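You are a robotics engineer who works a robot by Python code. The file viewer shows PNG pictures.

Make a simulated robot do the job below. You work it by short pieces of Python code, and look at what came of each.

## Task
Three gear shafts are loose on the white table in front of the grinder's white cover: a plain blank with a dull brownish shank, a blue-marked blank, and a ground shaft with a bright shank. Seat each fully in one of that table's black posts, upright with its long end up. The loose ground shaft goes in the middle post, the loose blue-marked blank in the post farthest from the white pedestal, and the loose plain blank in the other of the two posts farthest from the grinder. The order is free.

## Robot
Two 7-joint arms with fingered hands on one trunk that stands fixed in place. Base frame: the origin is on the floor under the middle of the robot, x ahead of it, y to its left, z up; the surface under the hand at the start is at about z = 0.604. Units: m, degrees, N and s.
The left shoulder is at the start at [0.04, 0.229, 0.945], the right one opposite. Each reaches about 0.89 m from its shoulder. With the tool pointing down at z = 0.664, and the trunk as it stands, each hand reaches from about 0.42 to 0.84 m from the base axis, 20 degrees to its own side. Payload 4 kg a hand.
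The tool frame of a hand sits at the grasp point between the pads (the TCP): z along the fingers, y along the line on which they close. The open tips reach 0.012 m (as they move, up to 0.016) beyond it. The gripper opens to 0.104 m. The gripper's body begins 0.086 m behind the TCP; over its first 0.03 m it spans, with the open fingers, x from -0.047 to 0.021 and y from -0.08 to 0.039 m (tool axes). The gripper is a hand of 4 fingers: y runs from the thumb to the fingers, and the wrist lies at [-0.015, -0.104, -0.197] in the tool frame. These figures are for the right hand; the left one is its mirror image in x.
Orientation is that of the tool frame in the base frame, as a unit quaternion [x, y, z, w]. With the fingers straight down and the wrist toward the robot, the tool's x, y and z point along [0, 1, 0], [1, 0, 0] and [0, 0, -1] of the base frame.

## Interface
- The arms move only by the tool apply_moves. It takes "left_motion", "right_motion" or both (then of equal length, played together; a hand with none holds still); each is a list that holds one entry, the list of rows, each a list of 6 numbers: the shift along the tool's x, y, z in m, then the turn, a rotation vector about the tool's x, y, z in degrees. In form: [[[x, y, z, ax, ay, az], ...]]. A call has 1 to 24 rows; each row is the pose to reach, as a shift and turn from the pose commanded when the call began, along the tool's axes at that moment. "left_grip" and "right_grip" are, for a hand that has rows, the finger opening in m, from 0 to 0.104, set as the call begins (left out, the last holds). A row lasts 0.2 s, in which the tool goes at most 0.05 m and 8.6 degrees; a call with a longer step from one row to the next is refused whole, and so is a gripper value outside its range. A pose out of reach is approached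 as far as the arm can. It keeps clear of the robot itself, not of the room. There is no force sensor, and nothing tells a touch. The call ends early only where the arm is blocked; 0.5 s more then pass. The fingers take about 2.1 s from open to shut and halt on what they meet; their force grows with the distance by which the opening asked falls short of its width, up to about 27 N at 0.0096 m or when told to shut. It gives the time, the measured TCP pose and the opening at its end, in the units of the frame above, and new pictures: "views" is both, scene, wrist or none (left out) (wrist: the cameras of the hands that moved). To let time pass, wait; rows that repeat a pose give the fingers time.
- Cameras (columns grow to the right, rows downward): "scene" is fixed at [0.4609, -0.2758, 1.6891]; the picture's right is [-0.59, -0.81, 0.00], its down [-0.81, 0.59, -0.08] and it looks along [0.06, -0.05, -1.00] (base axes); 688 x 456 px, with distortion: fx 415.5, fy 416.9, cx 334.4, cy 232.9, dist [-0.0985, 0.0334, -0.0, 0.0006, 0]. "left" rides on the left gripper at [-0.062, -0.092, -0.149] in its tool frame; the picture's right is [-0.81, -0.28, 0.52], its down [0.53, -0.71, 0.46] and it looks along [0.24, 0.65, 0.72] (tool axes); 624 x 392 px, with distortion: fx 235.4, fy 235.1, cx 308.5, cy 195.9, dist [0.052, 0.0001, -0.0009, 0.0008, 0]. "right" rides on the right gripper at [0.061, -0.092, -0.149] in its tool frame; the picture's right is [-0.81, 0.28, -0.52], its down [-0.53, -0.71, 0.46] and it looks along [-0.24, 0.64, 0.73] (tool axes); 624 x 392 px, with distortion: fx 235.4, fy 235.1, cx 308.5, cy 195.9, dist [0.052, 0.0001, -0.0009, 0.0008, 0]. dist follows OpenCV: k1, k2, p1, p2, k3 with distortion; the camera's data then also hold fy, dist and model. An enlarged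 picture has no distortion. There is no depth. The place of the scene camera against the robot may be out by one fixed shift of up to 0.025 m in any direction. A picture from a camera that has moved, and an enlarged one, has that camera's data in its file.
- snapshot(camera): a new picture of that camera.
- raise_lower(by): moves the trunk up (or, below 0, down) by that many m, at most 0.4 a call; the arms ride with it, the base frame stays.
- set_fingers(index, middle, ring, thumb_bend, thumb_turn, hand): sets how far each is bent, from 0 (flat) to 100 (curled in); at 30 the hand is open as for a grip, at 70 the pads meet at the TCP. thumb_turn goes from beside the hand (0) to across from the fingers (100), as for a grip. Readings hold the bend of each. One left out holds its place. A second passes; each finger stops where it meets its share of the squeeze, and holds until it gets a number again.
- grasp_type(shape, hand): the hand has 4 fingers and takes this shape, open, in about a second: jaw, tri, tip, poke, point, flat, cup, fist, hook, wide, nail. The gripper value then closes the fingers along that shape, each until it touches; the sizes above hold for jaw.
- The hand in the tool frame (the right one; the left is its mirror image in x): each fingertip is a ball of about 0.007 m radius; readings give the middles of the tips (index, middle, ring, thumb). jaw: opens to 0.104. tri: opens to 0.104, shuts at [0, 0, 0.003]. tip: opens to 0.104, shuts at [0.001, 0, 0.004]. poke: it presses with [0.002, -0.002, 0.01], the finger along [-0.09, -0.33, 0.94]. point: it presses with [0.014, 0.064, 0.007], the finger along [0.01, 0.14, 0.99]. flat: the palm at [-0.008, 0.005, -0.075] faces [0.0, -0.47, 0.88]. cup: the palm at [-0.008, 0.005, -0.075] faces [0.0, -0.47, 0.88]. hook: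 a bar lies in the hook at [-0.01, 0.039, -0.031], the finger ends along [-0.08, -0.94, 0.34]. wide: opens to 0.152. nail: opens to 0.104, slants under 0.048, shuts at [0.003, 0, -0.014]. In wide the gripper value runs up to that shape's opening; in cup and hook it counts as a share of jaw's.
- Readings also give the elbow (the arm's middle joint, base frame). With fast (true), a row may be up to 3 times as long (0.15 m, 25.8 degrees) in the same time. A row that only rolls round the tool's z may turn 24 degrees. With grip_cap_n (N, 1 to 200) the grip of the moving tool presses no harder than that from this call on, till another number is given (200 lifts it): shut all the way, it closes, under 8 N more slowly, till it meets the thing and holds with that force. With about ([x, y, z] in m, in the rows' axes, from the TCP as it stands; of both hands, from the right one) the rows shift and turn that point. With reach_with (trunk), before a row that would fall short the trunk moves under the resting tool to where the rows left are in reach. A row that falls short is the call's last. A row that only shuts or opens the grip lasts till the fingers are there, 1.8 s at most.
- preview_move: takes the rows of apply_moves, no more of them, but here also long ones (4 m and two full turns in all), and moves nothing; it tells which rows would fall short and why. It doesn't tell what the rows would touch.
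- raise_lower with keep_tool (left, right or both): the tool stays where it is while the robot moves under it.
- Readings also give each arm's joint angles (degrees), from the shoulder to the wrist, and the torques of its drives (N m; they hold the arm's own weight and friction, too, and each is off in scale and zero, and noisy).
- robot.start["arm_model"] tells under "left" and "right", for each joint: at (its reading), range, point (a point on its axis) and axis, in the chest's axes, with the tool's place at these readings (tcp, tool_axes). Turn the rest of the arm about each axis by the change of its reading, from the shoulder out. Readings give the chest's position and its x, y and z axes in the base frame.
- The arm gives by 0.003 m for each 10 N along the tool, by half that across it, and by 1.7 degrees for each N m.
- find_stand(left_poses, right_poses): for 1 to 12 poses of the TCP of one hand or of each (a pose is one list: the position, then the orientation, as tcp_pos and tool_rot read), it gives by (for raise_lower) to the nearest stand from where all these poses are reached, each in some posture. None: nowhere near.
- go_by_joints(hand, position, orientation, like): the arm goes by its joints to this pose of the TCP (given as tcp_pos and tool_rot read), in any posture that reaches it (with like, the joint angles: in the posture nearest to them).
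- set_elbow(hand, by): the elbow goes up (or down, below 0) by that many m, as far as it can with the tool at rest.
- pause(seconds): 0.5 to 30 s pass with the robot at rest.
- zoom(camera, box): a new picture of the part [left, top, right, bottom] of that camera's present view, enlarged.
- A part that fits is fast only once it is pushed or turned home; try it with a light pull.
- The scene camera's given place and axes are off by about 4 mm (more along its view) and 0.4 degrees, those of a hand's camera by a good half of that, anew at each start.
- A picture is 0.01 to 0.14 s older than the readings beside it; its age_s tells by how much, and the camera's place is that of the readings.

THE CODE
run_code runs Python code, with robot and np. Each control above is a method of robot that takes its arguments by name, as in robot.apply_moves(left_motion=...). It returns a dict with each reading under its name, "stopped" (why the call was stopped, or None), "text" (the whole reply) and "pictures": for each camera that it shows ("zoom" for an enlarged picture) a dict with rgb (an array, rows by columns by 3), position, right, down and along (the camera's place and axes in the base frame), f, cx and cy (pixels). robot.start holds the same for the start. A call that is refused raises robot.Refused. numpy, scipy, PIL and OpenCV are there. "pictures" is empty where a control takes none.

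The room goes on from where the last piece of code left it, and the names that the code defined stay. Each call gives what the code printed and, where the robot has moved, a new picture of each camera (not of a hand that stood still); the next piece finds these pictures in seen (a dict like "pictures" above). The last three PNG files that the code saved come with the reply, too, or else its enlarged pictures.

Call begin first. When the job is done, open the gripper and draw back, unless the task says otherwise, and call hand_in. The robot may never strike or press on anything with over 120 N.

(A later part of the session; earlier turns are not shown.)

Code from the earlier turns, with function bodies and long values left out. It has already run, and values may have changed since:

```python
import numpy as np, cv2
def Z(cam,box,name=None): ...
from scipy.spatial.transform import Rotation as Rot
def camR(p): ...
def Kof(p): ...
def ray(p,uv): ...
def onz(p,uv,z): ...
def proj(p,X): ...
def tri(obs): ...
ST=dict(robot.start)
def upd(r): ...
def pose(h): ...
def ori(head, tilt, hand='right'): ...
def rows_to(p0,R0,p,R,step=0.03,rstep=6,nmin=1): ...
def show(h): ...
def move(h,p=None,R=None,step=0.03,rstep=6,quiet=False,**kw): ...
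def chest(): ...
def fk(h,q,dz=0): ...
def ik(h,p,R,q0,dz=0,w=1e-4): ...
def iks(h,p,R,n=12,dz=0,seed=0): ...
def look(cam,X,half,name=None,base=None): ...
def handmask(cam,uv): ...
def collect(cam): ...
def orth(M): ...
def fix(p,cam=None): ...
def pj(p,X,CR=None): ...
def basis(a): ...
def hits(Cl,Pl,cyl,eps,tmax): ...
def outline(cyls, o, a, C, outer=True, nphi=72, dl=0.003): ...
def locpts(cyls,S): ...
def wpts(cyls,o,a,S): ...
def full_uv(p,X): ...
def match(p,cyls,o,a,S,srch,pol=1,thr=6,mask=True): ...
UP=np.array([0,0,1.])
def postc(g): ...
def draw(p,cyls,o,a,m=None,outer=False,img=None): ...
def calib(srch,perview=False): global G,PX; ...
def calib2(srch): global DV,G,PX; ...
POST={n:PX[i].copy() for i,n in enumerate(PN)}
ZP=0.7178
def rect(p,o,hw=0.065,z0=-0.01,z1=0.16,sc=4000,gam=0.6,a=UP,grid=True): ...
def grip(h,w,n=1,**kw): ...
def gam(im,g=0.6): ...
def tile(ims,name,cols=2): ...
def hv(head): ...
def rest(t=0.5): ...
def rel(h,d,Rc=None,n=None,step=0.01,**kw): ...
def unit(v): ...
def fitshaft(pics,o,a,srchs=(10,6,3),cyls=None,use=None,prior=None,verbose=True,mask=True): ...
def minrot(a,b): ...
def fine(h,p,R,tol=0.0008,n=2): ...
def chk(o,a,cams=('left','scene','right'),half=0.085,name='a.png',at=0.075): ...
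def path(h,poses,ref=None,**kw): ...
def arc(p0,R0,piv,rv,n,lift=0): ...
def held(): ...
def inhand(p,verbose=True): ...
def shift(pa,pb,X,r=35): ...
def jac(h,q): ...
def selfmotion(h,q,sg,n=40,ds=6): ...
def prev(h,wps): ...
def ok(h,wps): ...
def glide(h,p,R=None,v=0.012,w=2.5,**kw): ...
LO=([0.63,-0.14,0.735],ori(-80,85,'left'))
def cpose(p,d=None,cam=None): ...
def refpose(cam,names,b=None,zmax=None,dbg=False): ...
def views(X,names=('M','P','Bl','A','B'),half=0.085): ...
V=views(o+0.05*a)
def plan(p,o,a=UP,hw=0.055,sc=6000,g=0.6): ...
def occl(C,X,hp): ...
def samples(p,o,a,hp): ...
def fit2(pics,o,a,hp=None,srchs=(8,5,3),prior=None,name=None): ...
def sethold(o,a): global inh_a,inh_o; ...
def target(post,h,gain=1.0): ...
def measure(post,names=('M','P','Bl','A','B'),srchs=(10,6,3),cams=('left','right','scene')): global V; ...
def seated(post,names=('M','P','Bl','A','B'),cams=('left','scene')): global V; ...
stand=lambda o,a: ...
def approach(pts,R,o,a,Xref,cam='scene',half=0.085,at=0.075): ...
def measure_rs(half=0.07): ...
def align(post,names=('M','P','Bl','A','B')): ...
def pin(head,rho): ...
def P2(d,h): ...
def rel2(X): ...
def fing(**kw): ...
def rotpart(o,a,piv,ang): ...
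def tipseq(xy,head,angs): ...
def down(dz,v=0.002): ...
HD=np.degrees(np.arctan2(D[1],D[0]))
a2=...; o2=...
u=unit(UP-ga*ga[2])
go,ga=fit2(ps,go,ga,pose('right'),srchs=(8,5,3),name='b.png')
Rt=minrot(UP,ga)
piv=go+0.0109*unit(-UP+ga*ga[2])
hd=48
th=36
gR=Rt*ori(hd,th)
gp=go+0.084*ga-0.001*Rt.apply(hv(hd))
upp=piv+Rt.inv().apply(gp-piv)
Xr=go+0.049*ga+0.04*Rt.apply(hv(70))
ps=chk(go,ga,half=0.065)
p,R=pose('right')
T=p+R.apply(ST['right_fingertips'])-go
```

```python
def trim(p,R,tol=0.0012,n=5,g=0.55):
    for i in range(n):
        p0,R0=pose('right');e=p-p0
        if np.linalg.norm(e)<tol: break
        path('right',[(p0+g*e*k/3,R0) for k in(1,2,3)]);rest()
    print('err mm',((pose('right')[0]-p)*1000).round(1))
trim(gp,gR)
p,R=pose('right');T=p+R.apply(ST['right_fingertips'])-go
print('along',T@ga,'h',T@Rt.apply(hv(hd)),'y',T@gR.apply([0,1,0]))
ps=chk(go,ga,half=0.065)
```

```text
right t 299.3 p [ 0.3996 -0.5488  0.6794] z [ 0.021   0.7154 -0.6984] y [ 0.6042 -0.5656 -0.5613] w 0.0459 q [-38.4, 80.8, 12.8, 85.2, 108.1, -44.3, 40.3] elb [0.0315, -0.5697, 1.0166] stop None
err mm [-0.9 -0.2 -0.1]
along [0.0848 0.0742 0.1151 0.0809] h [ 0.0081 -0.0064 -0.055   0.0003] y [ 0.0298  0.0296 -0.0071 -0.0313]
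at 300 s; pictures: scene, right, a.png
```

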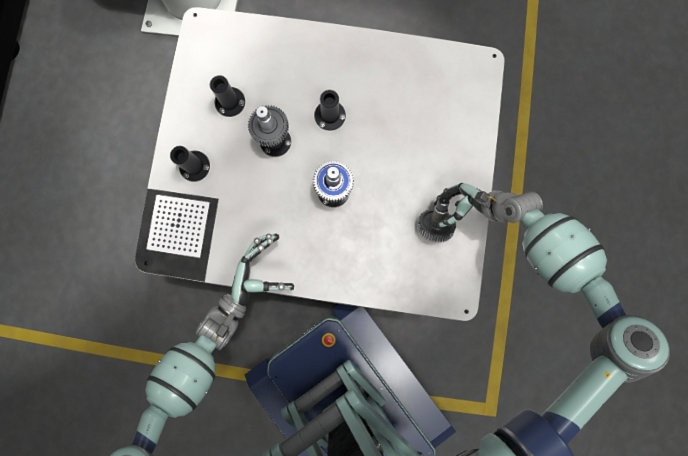

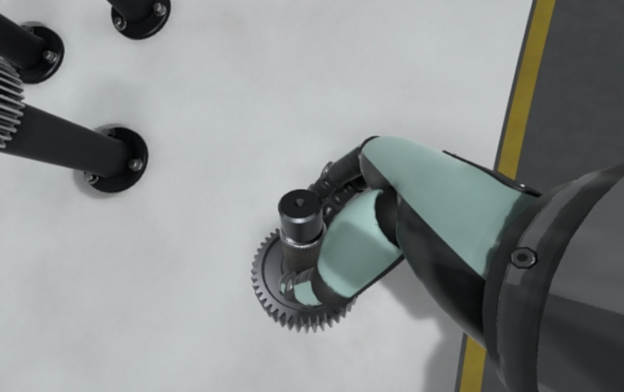

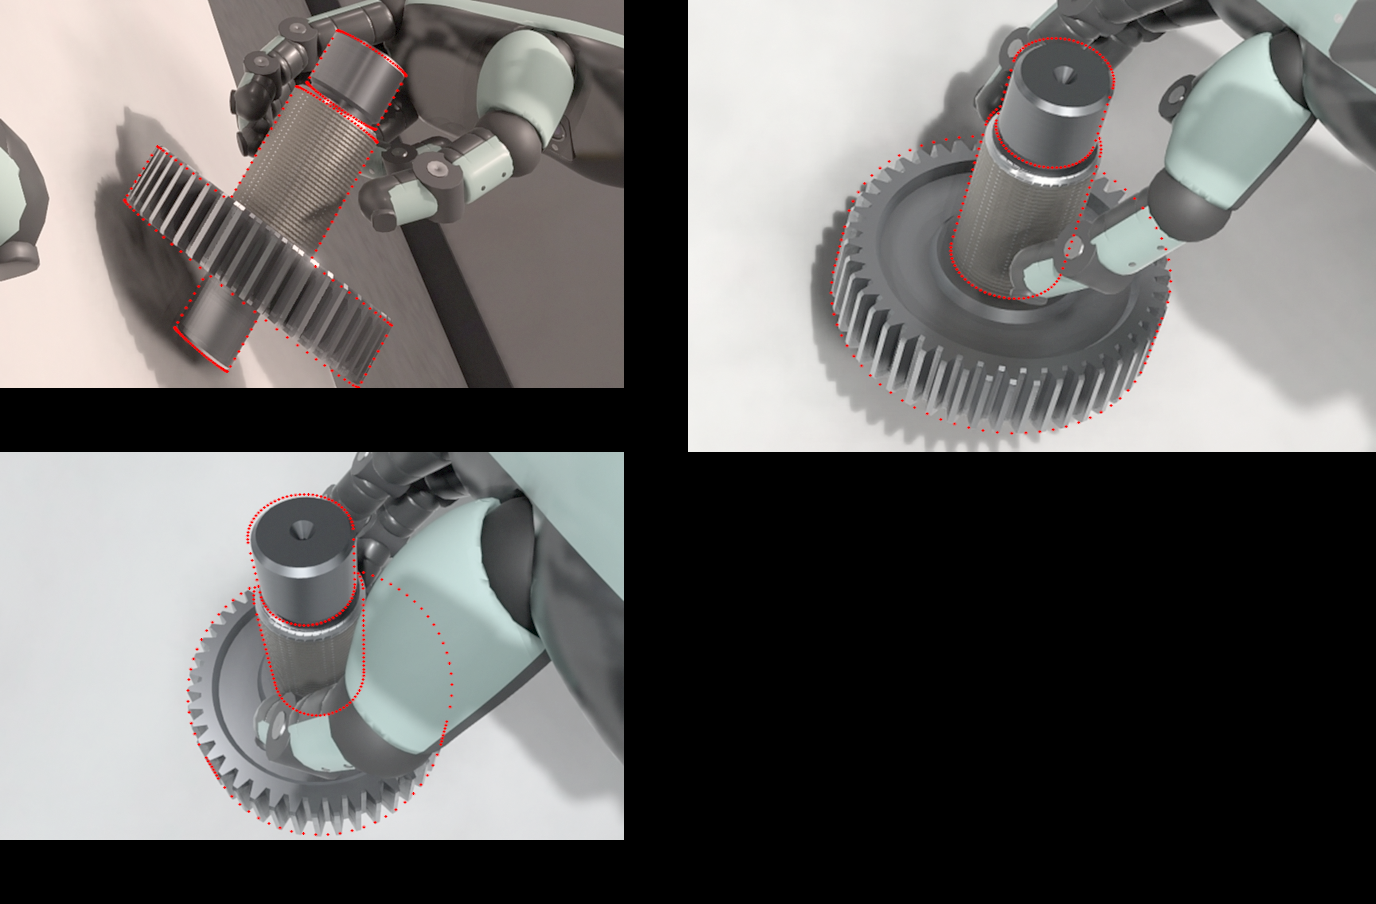

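```python
grip('right',0.0);rest(1.0);sethold(go,ga);print(ST['right_fingertips'])
p0,R0=pose('right');A=arc(p0,R0,piv,Rt.inv().as_rotvec(),20,lift=0.001);print(ok('right',A))
path('right',A);rest();print(ST['right_fingertips'],ST['right_joint torques'])
o,a=held();ps=chk(o,a,half=0.08,at=0.06);o,a=fit2(ps,o,a,pose('right'),srchs=(12,8,5,3),name='a.png');sethold(o,a)
print(ok('right',[([0.40,-0.53,0.72],ori(45,th)),([0.5,-0.56,0.80],ori(35,th)),([0.65,-0.56,0.835],ori(30,th)),(np.r_[POST['P'],0.83],ori(25,th)),(np.r_[POST['P'],0.775],ori(25,th))]))
```

```text
right w 0.0238 bend [60.0, 60.0, 99.0, 59.0, 100.0] tips [[0.0077, 0.02, 0.0043], [-0.0094, 0.0204, 0.0021], [-0.0251, -0.0068, -0.0614], [-0.0003, -0.0197, 0.0029]] None
[[0.0108, 0.0186, 0.0044], [-0.0094, 0.0204, 0.0021], [-0.025, -0.0049, -0.0644], [-0.0003, -0.0197, 0.0029]]
OK
right t 306.8 p [ 0.361  -0.5181  0.6878] z [ 0.394   0.426  -0.8144] y [ 0.7421 -0.6702  0.0085] w 0.0224 q [-51.1, 46.8, 35.2, 113.0, 56.5, -29.4, 49.7] elb [-0.1169, -0.4896, 0.9135] stop None
[[0.0078, 0.0192, 0.0034], [-0.0088, 0.0191, 0.0023], [-0.025, -0.0044, -0.0646], [0.0, -0.0216, 0.0028]] [1.09, 9.74, 7.72, 3.9, 0.16, 0.98, 0.22]
o [ 0.3625 -0.5174  0.6049] a [-0.007 -0.002  1.   ] tilt 0.42 n [67, 138, 123] med 0.248
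OK
at 307 s; pictures: scene, right, a.png
```

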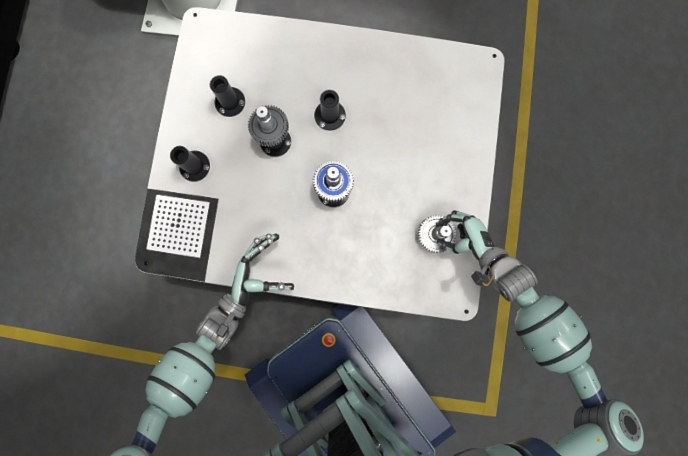

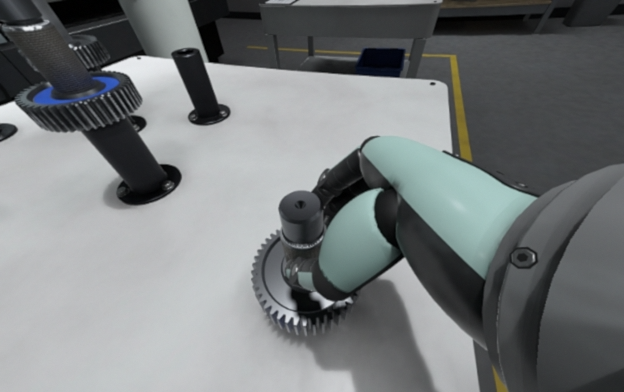

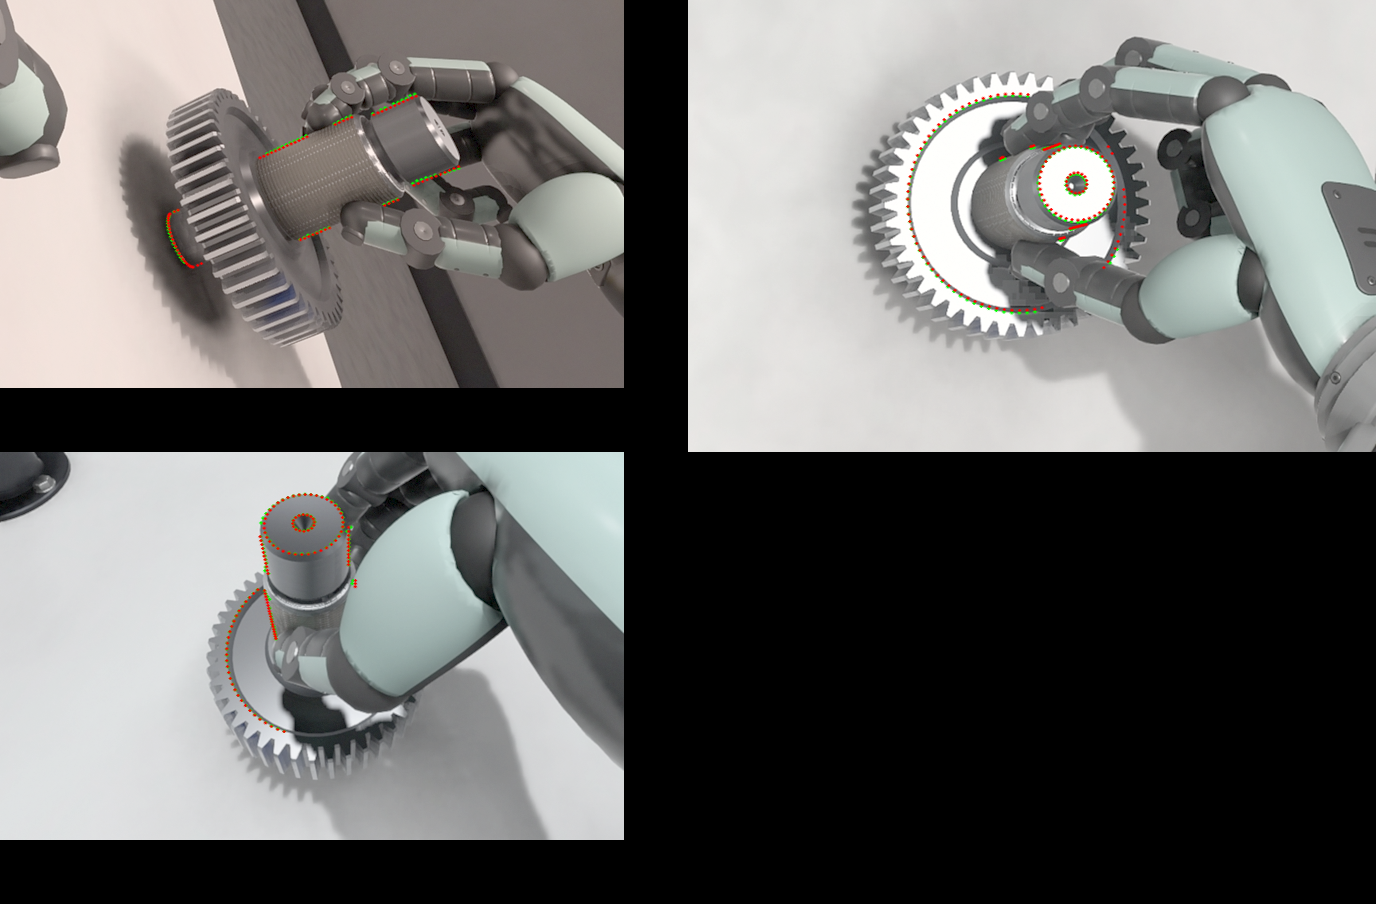

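```python
p,R=pose('right');glide('right',p+[0,0,0.03],R,v=0.004);rest(1.0);print(ST['right_fingertips'],ST['right_joint torques'])
r=upd(robot.raise_lower(by=-0.05,keep_tool='both'));show('right')
print(ok('left',[LO]));move('left',*LO)
o,a=measure_rs()
print(ok('right',[([0.5,-0.56,0.78],ori(35,34)),([0.65,-0.56,0.835],ori(30,34)),(np.r_[POST['P'],0.83],ori(27,31)),(np.r_[POST['P'],0.772],ori(27,28))]))
```

```text
right t 310.2 p [ 0.3589 -0.5218  0.7177] z [ 0.3928  0.429  -0.8134] y [ 0.7417 -0.6707  0.0044] w 0.0218 q [-51.2, 44.6, 41.3, 116.7, 59.5, -36.0, 47.5] elb [-0.1249, -0.4829, 0.9091] stop None
[[0.0077, 0.0187, 0.0039], [-0.0087, 0.0194, 0.0045], [-0.025, -0.0044, -0.0646], [0.0015, -0.0222, 0.0031]] [5.06, 12.14, 13.86, 7.64, 0.87, 3.58, 0.55]
right t 312.7 p [ 0.3586 -0.5207  0.7174] z [ 0.3946  0.4331 -0.8104] y [ 0.741  -0.6715  0.0019] w 0.0217 q [-53.4, 45.6, 49.2, 121.3, 62.7, -42.0, 49.7] elb [-0.128, -0.4897, 0.8716] stop None
OK
left t 314.3 p [ 0.6273 -0.1383  0.7354] z [ 0.173  -0.981  -0.0879] y [0.9848 0.1734 0.0037] w 0.1039 q [55.8, 16.6, -87.1, 77.1, 124.1, 22.8, 24.5] elb [0.3207, 0.2997, 0.8326] stop None
o [ 0.3608 -0.5153  0.6338] a [-0.0306 -0.0425  0.9986] tilt 3.0 n [114, 140] med 0.183
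OK
at 314 s; pictures: scene, right, left, a.png
```

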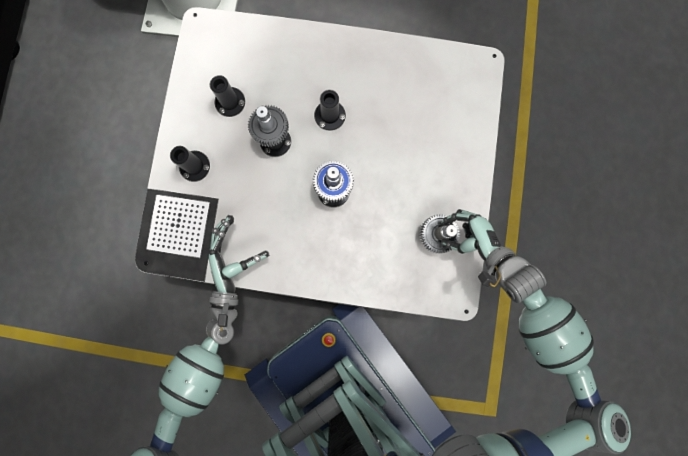

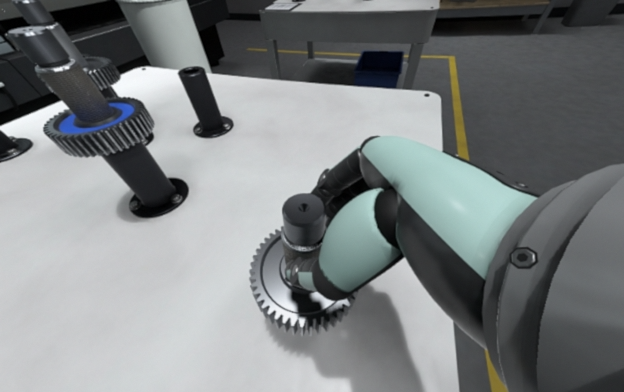

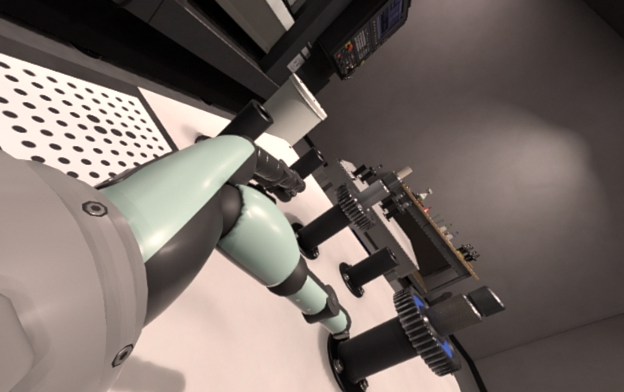

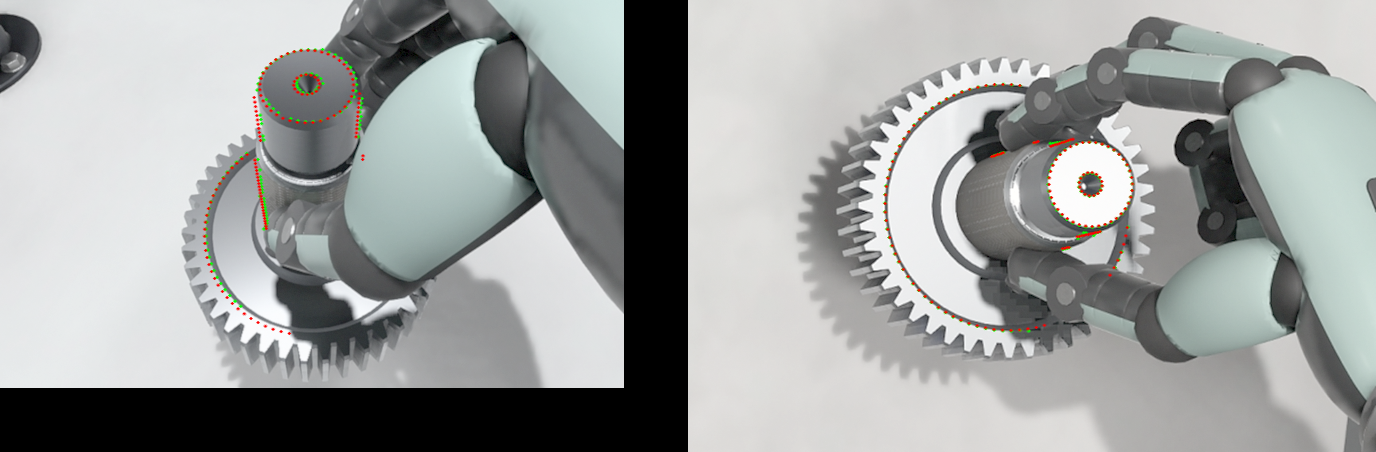

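```python
glide('right',[0.52,-0.58,0.79],ori(36,34));print(ST['right_fingertips'])
glide('right',[0.69,-0.56,0.838],ori(30,33));print(ST['right_fingertips'])
def armclear():
    p,R=pose('right');w=p+R.apply([-0.015,-0.104,-0.197]);e=np.array(ST['right_elbow']);L=[e+(w-e)*t for t in np.linspace(0,1,12)]
    B=np.array([np.r_[POST['Bl'],z] for z in(0.74,0.78,0.821)]);print('forearm axis to blue shaft',min(np.linalg.norm(B-x,axis=1).min() for x in L).round(3))
armclear()
t=target('P',0.025);print(ok('right',[t,(t[0]-[0,0,0.055],t[1])]))
```

```text
right t 320.3 p [ 0.52   -0.5807  0.7911] z [ 0.45    0.3287 -0.8303] y [ 0.5917 -0.8062  0.0015] w 0.0211 q [-21.6, 71.6, 26.3, 102.7, 53.4, -51.6, 75.8] elb [0.0295, -0.5582, 0.9193] stop None
[[0.0077, 0.0187, 0.0039], [-0.0098, 0.0183, 0.0043], [-0.025, -0.0044, -0.0646], [-0.001, -0.021, 0.0027]]
right t 325.8 p [ 0.6904 -0.5615  0.8356] z [ 0.4757  0.2697 -0.8373] y [ 0.4973 -0.8676  0.003 ] w 0.0212 q [48.9, 53.6, -22.3, 73.7, 37.2, -66.2, 71.5] elb [0.2176, -0.4967, 0.9055] stop None
[[0.0071, 0.0173, 0.0044], [-0.0098, 0.0183, 0.0043], [-0.025, -0.0044, -0.0646], [-0.001, -0.021, 0.0027]]
forearm axis to blue shaft 0.243
OK
at 326 s; pictures: scene, right
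```

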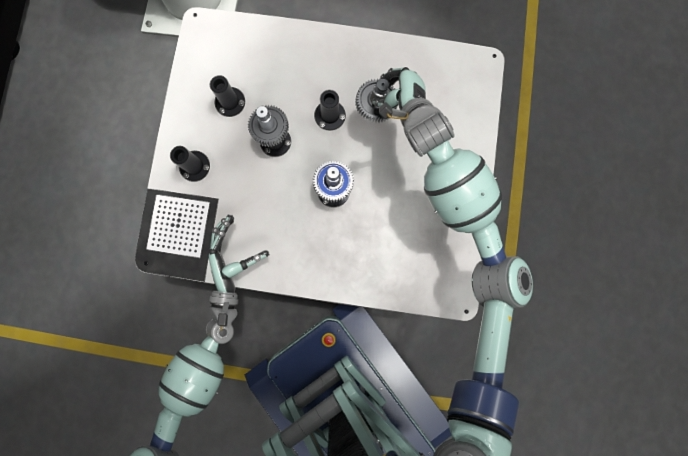

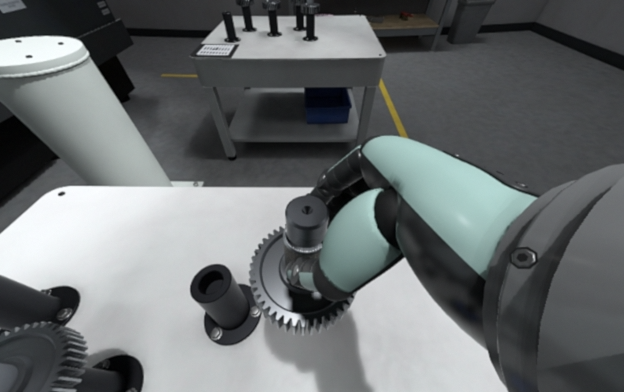

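```python
glide('right',*t,v=0.009);rest();armclear()
o,a=measure('P',srchs=(16,10,6,3))
```

```text
right t 330.7 p [ 0.7847 -0.4939  0.8278] z [ 0.4706  0.2683 -0.8406] y [ 0.4972 -0.8676  0.0014] w 0.0211 q [63.9, 36.6, -29.0, 52.6, 26.6, -62.3, 70.0] elb [0.3063, -0.4248, 0.9184] stop None
forearm axis to blue shaft 0.176
left ref [('M', 56), ('P', 97), ('Bl', 51)] [ 0.   0.4 -1.1 -0.2  0.3  0.1] med 0.05
right ref [('A', 94)] [-0.2  0.1 -1.   0.5 -0.9 -0.4] med 0.03
o [ 0.789  -0.4893  0.743 ] a [-0.0519 -0.0347  0.998 ] tilt 3.58 n [91, 125, 129] med 0.129
stub off mm [ 4.2  3.2 25.2] tips [[0.0095, 0.0175, 0.0031], [-0.0098, 0.0183, 0.0043], [-0.025, -0.0044, -0.0646], [-0.0005, -0.0204, 0.0029]]
at 331 s; pictures: scene, right, a.png, b.png
```

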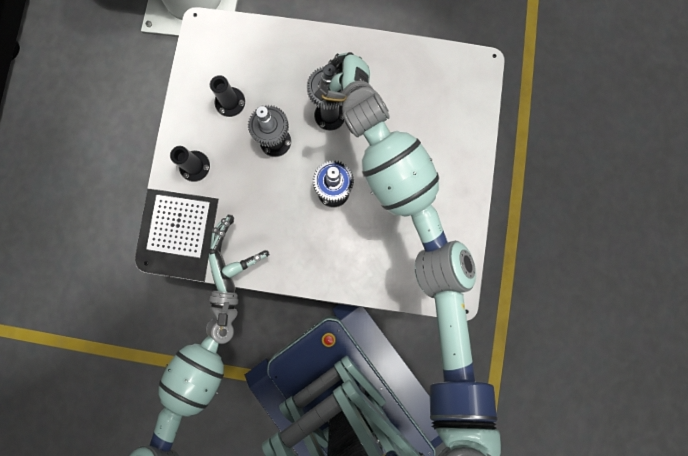

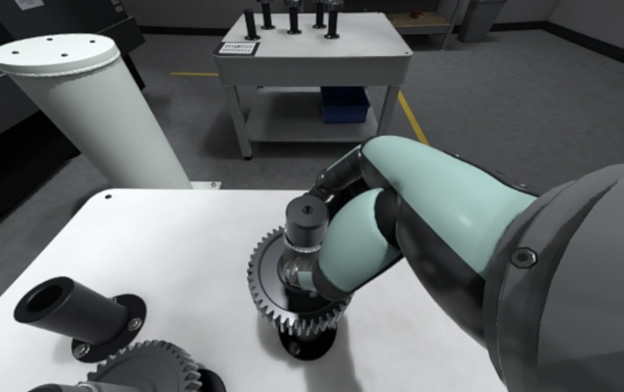

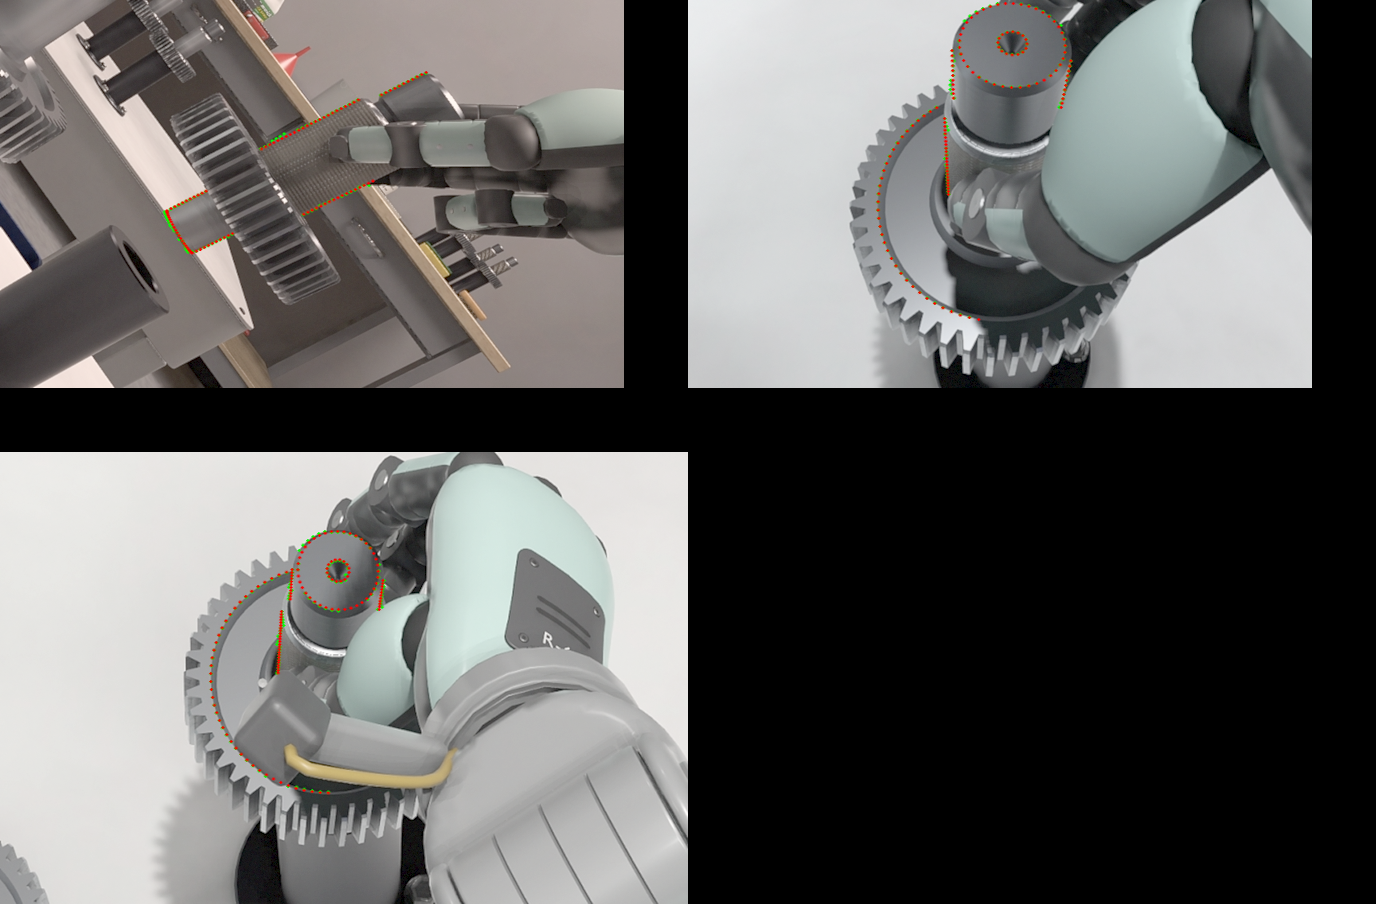

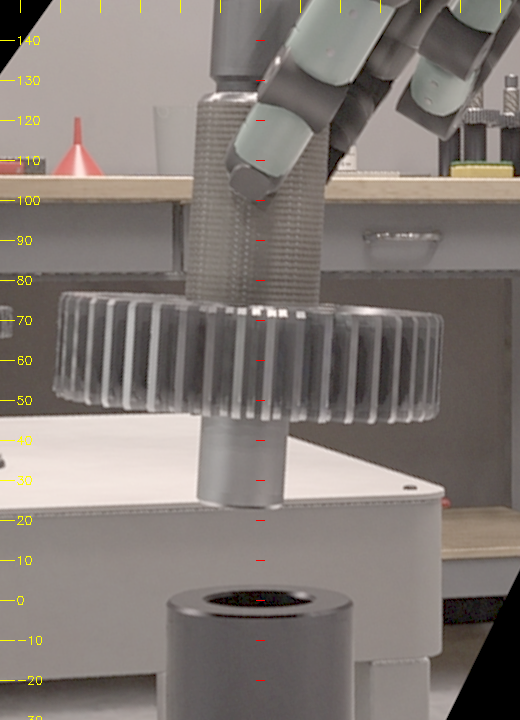

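```python
t=target('P',0.009);print(ok('right',[t,(t[0]-[0,0,0.04],Rot.from_rotvec(minrot(a,UP).as_rotvec()*0.5)*t[1])]))
if align('P'):
    o,a=held();p,R=pose('right');glide('right',p+np.r_[0.5*(POST['P']-o[:2]),ZP-0.008-o[2]],R,v=0.002);rest();o,a=measure('P');print(ST['right_joint torques'])
armclear()
```

```text
OK
right t 333.2 p [ 0.7847 -0.4946  0.8142] z [ 0.428   0.2412 -0.871 ] y [ 0.4999 -0.866   0.0058] w 0.0208 q [65.0, 35.3, -30.4, 49.5, 25.2, -62.7, 68.5] elb [0.3137, -0.4159, 0.9234] stop None
left ref [('M', 56), ('P', 101), ('Bl', 51)] [-0.   0.3 -1.1 -0.3  0.3  0.1] med 0.06
right ref [('A', 90)] [-0.1  0.4 -0.6 -0.3 -0.9 -0.3] med 0.04
o [ 0.7843 -0.4903  0.727 ] a [-0.0069 -0.0342  0.9994] tilt 2.0 n [80, 124, 113] med 0.108
stub off mm [-0.5  2.2  9.2] tips [[0.0079, 0.0188, 0.004], [-0.0098, 0.0183, 0.0043], [-0.025, -0.0044, -0.0646], [-0.0005, -0.0204, 0.0029]]
right t 335.0 p [ 0.7861 -0.4934  0.8081] z [ 0.4186  0.2086 -0.8839] y [ 0.4935 -0.8693  0.0285] w 0.0206 q [65.1, 34.6, -31.5, 48.7, 23.2, -62.4, 69.1] elb [0.3167, -0.4096, 0.923] stop None
left ref [('M', 56), ('P', 98), ('Bl', 51)] [ 0.   0.4 -1.1 -0.3  0.2  0.1] med 0.06
right ref [('A', 73)] [-0.1 -0.1  0.6 -0.1  0.5  0.2] med 0.04
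o [ 0.7872 -0.4918  0.7211] a [-0.0199 -0.0039  0.9998] tilt 1.16 n [84, 111, 115] med 0.103
stub off mm [2.4 0.7 3.3] tips [[0.0086, 0.0186, 0.0043], [-0.0098, 0.0183, 0.0043], [-0.025, -0.0044, -0.0646], [-0.0014, -0.0202, 0.003]]
right t 336.1 p [ 0.7823 -0.4936  0.8081] z [ 0.4208  0.2061 -0.8835] y [ 0.4958 -0.8678  0.0337] w 0.0206 q [64.5, 35.1, -31.4, 50.1, 23.1, -62.8, 69.4] elb [0.3129, -0.4134, 0.9204] stop None
left ref [('M', 56), ('P', 100), ('Bl', 51)] [ 0.   0.4 -1.1 -0.3  0.2  0.1] med 0.06
right ref [('A', 73)] [-0.6 -1.2 -0.1  0.5 -0.6  1.3] med 0.05
o [ 0.7854 -0.4932  0.7212] a [-0.0244  0.0012  0.9997] tilt 1.4 n [83, 116, 112] med 0.132
stub off mm [ 0.5 -0.6  3.4] tips [[0.0086, 0.0186, 0.0043], [-0.0098, 0.0183, 0.0043], [-0.025, -0.0044, -0.0646], [-0.0014, -0.0202, 0.003]]
right t 338.9 p [ 0.7833 -0.4932  0.7962] z [ 0.4208  0.2061 -0.8835] y [ 0.4958 -0.8678  0.0337] w 0.0204 q [63.5, 35.2, -32.2, 49.8, 23.3, -61.4, 70.3] elb [0.3112, -0.4145, 0.9185] stop None
left ref [('M', 55), ('P', 102), ('Bl', 51)] [ 0.1  0.4 -1.  -0.3 -0.   0.4] med 0.06
right ref [('A', 65)] [-0.4 -0.4  0.4  0.2  0.1  0.6] med 0.05
o [ 0.7862 -0.4926  0.7093] a [-0.045  -0.0032  0.999 ] tilt 2.59 n [56, 115, 116] med 0.08
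stub off mm [ 1.3 -0.1 -8.5] tips [[0.0086, 0.0186, 0.0043], [-0.0087, 0.0188, 0.0041], [-0.025, -0.0044, -0.0646], [-0.0013, -0.0213, 0.003]]
[33.76, 7.15, 8.37, 11.04, -0.89, 2.97, 0.6]
forearm axis to blue shaft 0.151
at 339 s; pictures: scene, right, a.png, b.png
```

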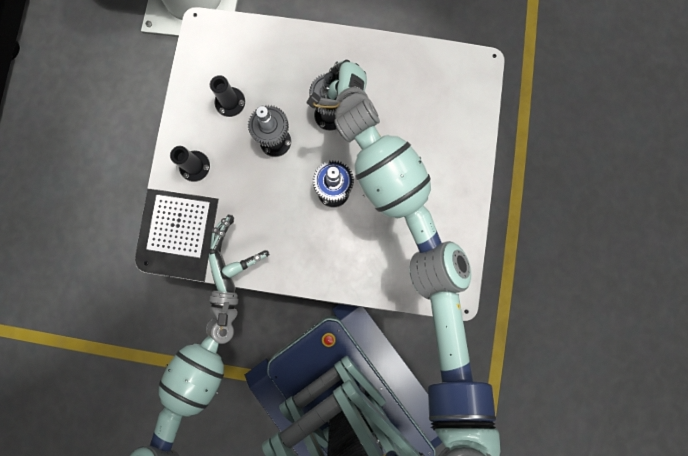

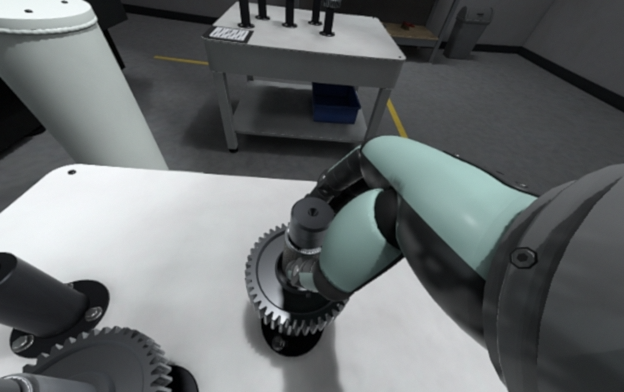

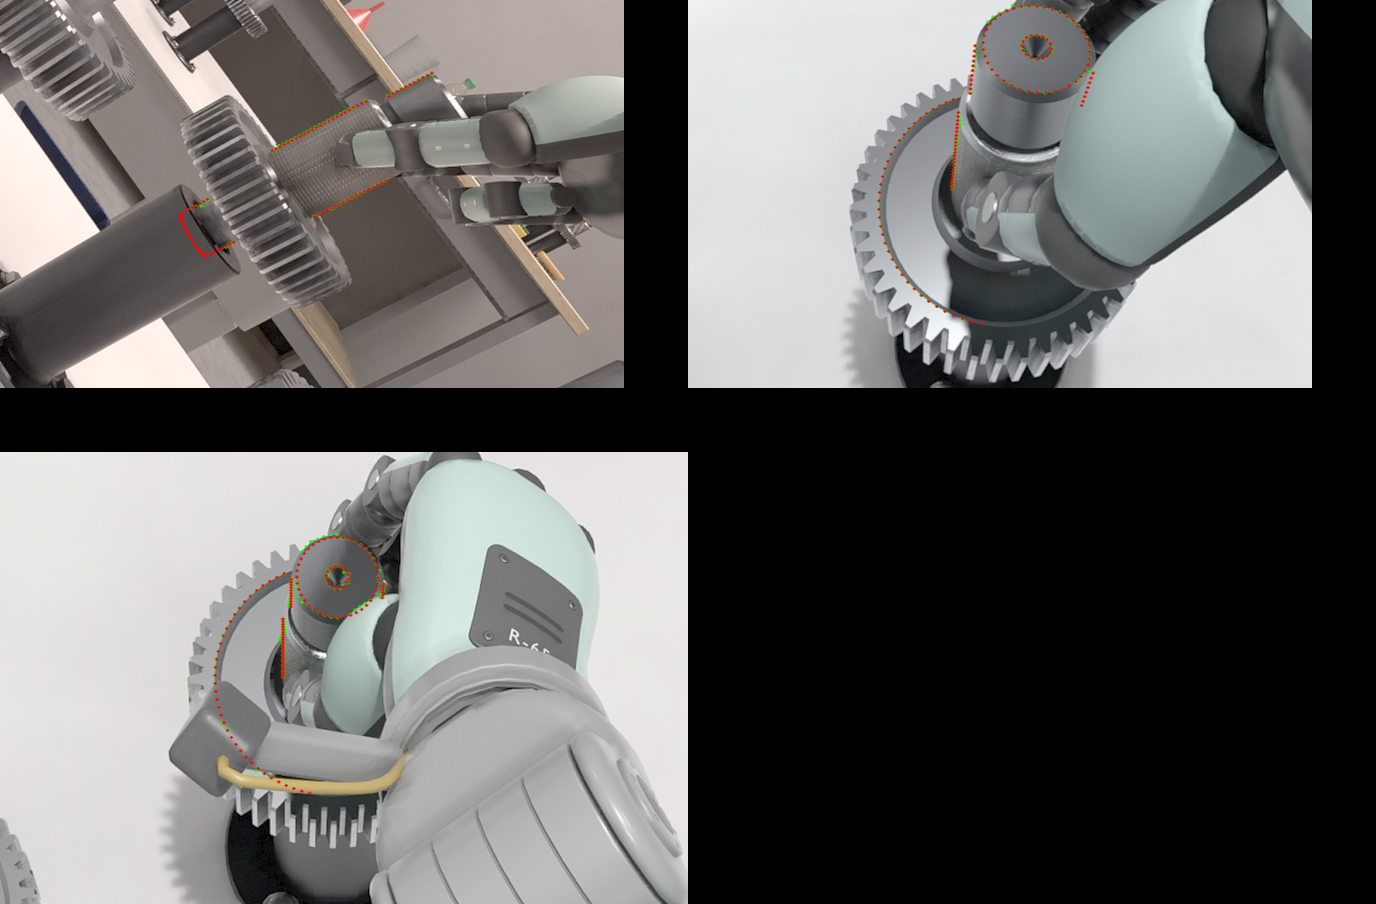

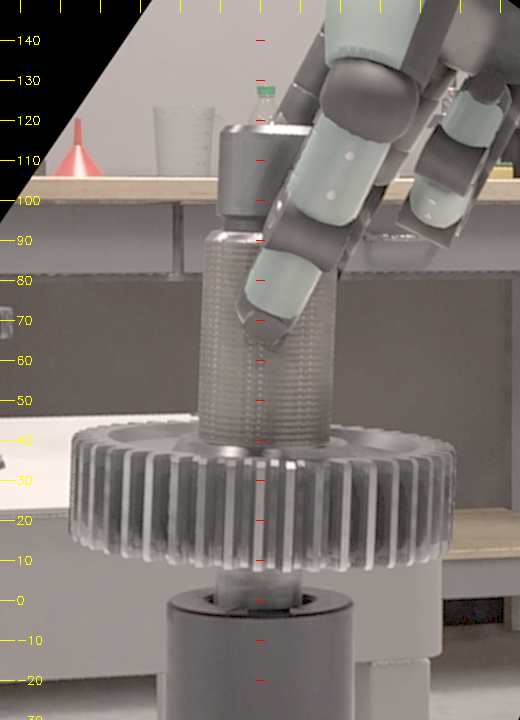

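```python
p,R=pose('right');n=12;d=np.array([0.0005,0,ZP-0.029-o[2]])
path('right',[(p+d*i/n,R) for i in range(1,n+1)]);rest();o,a=measure('P');print(ST['right_joint torques']);armclear()
```

```text
right t 342.0 p [ 0.7847 -0.4913  0.781 ] z [ 0.4235  0.2028 -0.8829] y [ 0.4948 -0.8682  0.038 ] w 0.0212 q [62.5, 34.5, -32.2, 48.1, 22.7, -59.0, 70.6] elb [0.3106, -0.4103, 0.91] stop None
left ref [('M', 53), ('P', 87), ('Bl', 51)] [-0.7  0.6  0.   0.8 -1.2  0.6] med 0.06
right ref [('A', 55)] [ 0.8  0.2 -1.2  0.3 -0.  -0.9] med 0.05
o [ 0.7846 -0.4906  0.6946] a [-0.0039  0.0027  1.    ] tilt 0.27 n [52, 114, 115] med 0.17
stub off mm [ -0.3   1.9 -23.2] tips [[0.0086, 0.0186, 0.0043], [-0.0087, 0.0188, 0.0041], [-0.025, -0.0044, -0.0646], [0.0012, -0.0214, 0.0038]]
[25.85, 6.15, 5.05, 6.48, -0.36, 1.27, 0.32]
forearm axis to blue shaft 0.138
at 343 s; pictures: scene, right, a.png, b.png
```

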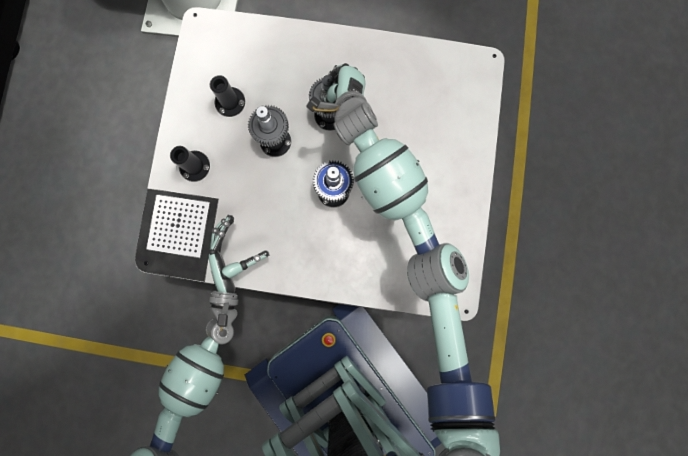

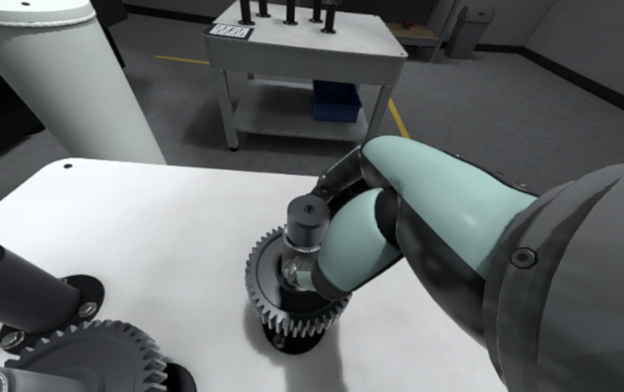

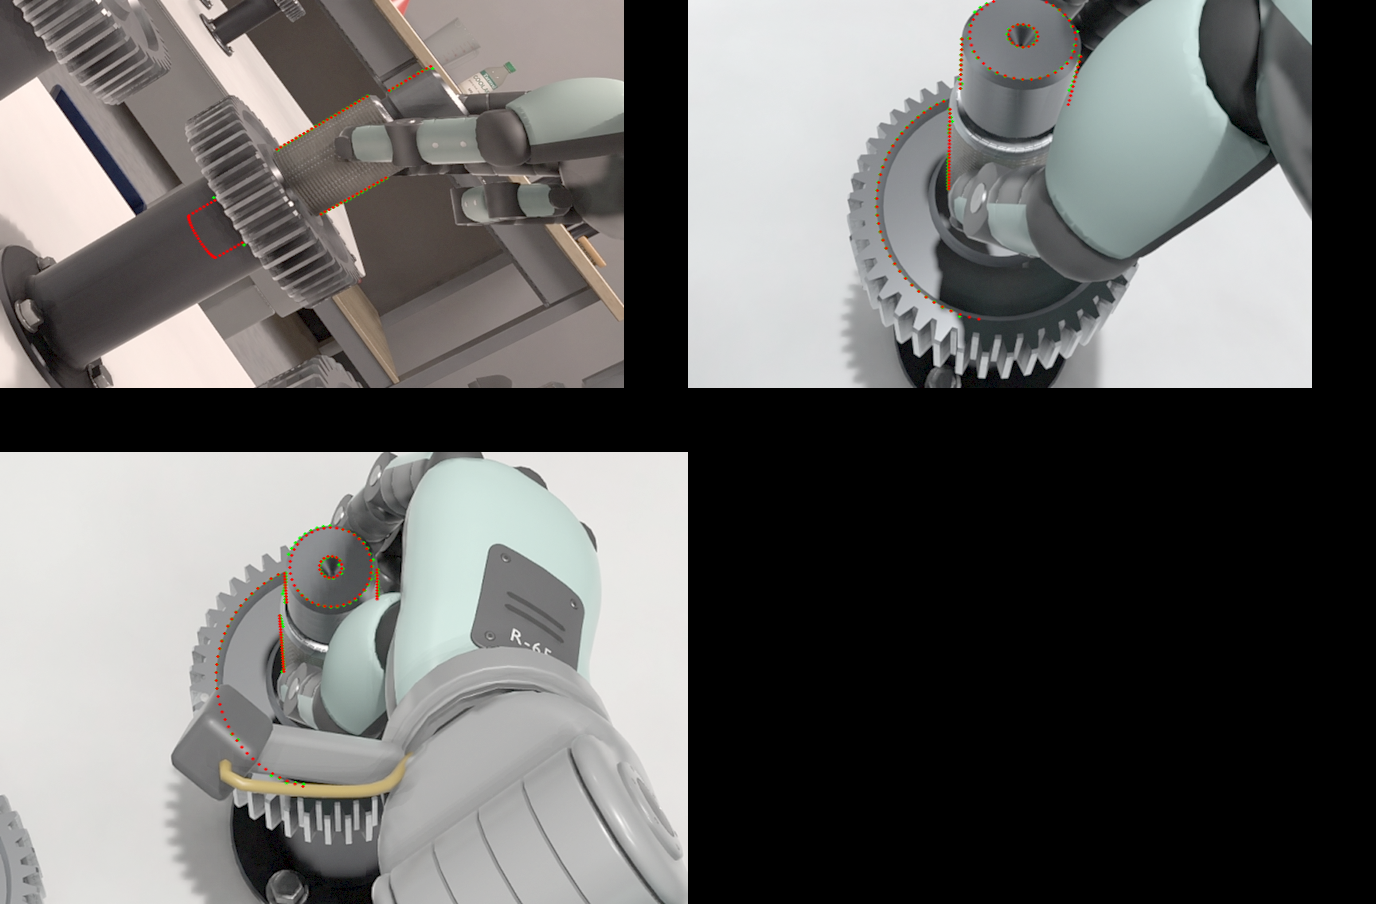

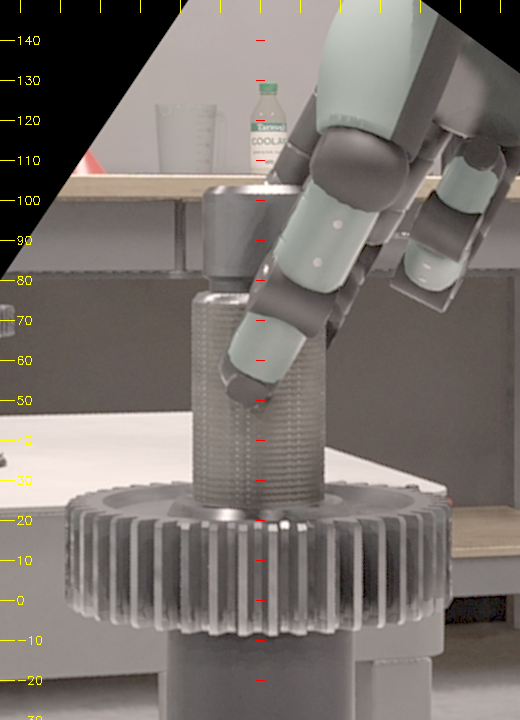

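```python
grip('right',0.045);grip('right',0.08);rest()
p,R=pose('right');print(ok('right',[(p+[0,0,0.10],R),([0.62,-0.58,0.93],ori(35,30)),([0.45,-0.60,0.96],ori(45,25))]))
glide('right',p+[0,0,0.10],R,v=0.012)
move('right',[0.62,-0.58,0.93],ori(35,30));move('right',[0.45,-0.60,0.96],ori(45,25));grip('right',0.104);rest(2)
ims=[]
for n in('M','Bl','P'):
    seated(n);ims.append(rect(V['left'],np.r_[POST[n],ZP],hw=0.058,z0=-0.04,z1=0.115,gam=0.5))
tile(ims,'b.png',cols=3)
Z('scene',[150,50,380,230],'a.png');
```

```text
right w 0.0442 bend [52.0, 53.0, 95.0, 54.0, 100.0] tips [[0.009, 0.03, 0.0042], [-0.009, 0.0305, 0.0037], [-0.025, -0.0075, -0.0561], [-0.0003, -0.0296, 0.0026]] None
right w 0.0818 bend [39.0, 39.0, 95.0, 39.0, 99.0] tips [[0.009, 0.0465, 0.0041], [-0.0087, 0.0479, 0.0047], [-0.025, -0.0075, -0.0561], [-0.0001, -0.0482, 0.0028]] None
OK
right t 349.1 p [ 0.7833 -0.4928  0.8773] z [ 0.4235  0.2028 -0.8829] y [ 0.4948 -0.8682  0.038 ] w 0.0822 q [71.3, 35.5, -33.1, 49.8, 25.0, -68.1, 67.5] elb [0.3255, -0.4158, 0.9561] stop None
right t 351.7 p [ 0.6211 -0.5801  0.9308] z [ 0.4102  0.2856 -0.8661] y [ 0.5741 -0.8188  0.0019] w 0.0822 q [50.5, 64.4, -17.4, 82.8, 49.7, -77.4, 63.3] elb [0.1804, -0.5329, 0.9421] stop None
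right t 354.2 p [ 0.4522 -0.6005  0.9573] z [ 0.2988  0.3001 -0.9059] y [ 0.7036 -0.7106 -0.0033] w 0.0823 q [38.3, 114.4, -38.8, 102.7, 96.5, -44.9, 56.2] elb [-0.0184, -0.5503, 1.136] stop None
right w 0.0971 bend [31.0, 30.0, 95.0, 35.0, 97.0] tips [[0.0096, 0.0575, 0.0029], [-0.0094, 0.0595, 0.0044], [-0.0238, -0.0068, -0.0546], [0.0001, -0.0602, 0.0012]] None
left ref [('M', 53), ('P', 87), ('Bl', 50)] [-0.9  0.7  0.2  1.1 -0.7  0.7] med 0.05
right ref [('M', 60), ('P', 51), ('Bl', 35), ('A', 68)] [ 0.   0.6 -0.9  1.  -1.8  1.2] med 0.08
o [ 0.8136 -0.3323  0.6943] a [-0.0052  0.0008  1.    ] tilt 0.3 n [69, 189] med 0.123
M stub off mm [ -0.8  -0.8 -23.5]
left ref [('M', 53), ('P', 87), ('Bl', 50)] [-0.5  0.5  0.1  0.7 -1.6  0.8] med 0.05
right ref [('M', 60), ('P', 51), ('Bl', 36), ('A', 69)] [ 0.1  0.6 -0.9  1.  -1.9  1.2] med 0.08
o [ 0.6125 -0.3766  0.6935] a [-0.0024  0.0022  1.    ] tilt 0.19 n [70, 216] med 0.138
Bl stub off mm [  1.1  -0.7 -24.3]
left ref [('M', 53), ('P', 87), ('Bl', 50)] [-0.7  0.5  0.1  0.8 -1.3  0.9] med 0.05
right ref [('M', 60), ('P', 51), ('Bl', 35), ('A', 68)] [ 0.   0.6 -1.   1.1 -1.7  1.3] med 0.08
o [ 0.7844 -0.4908  0.6948] a [-0.0043  0.0035  1.    ] tilt 0.32 n [67, 192] med 0.116
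P stub off mm [ -0.4   1.7 -23. ]
at 374 s; pictures: scene, right, b.png, a.png
```

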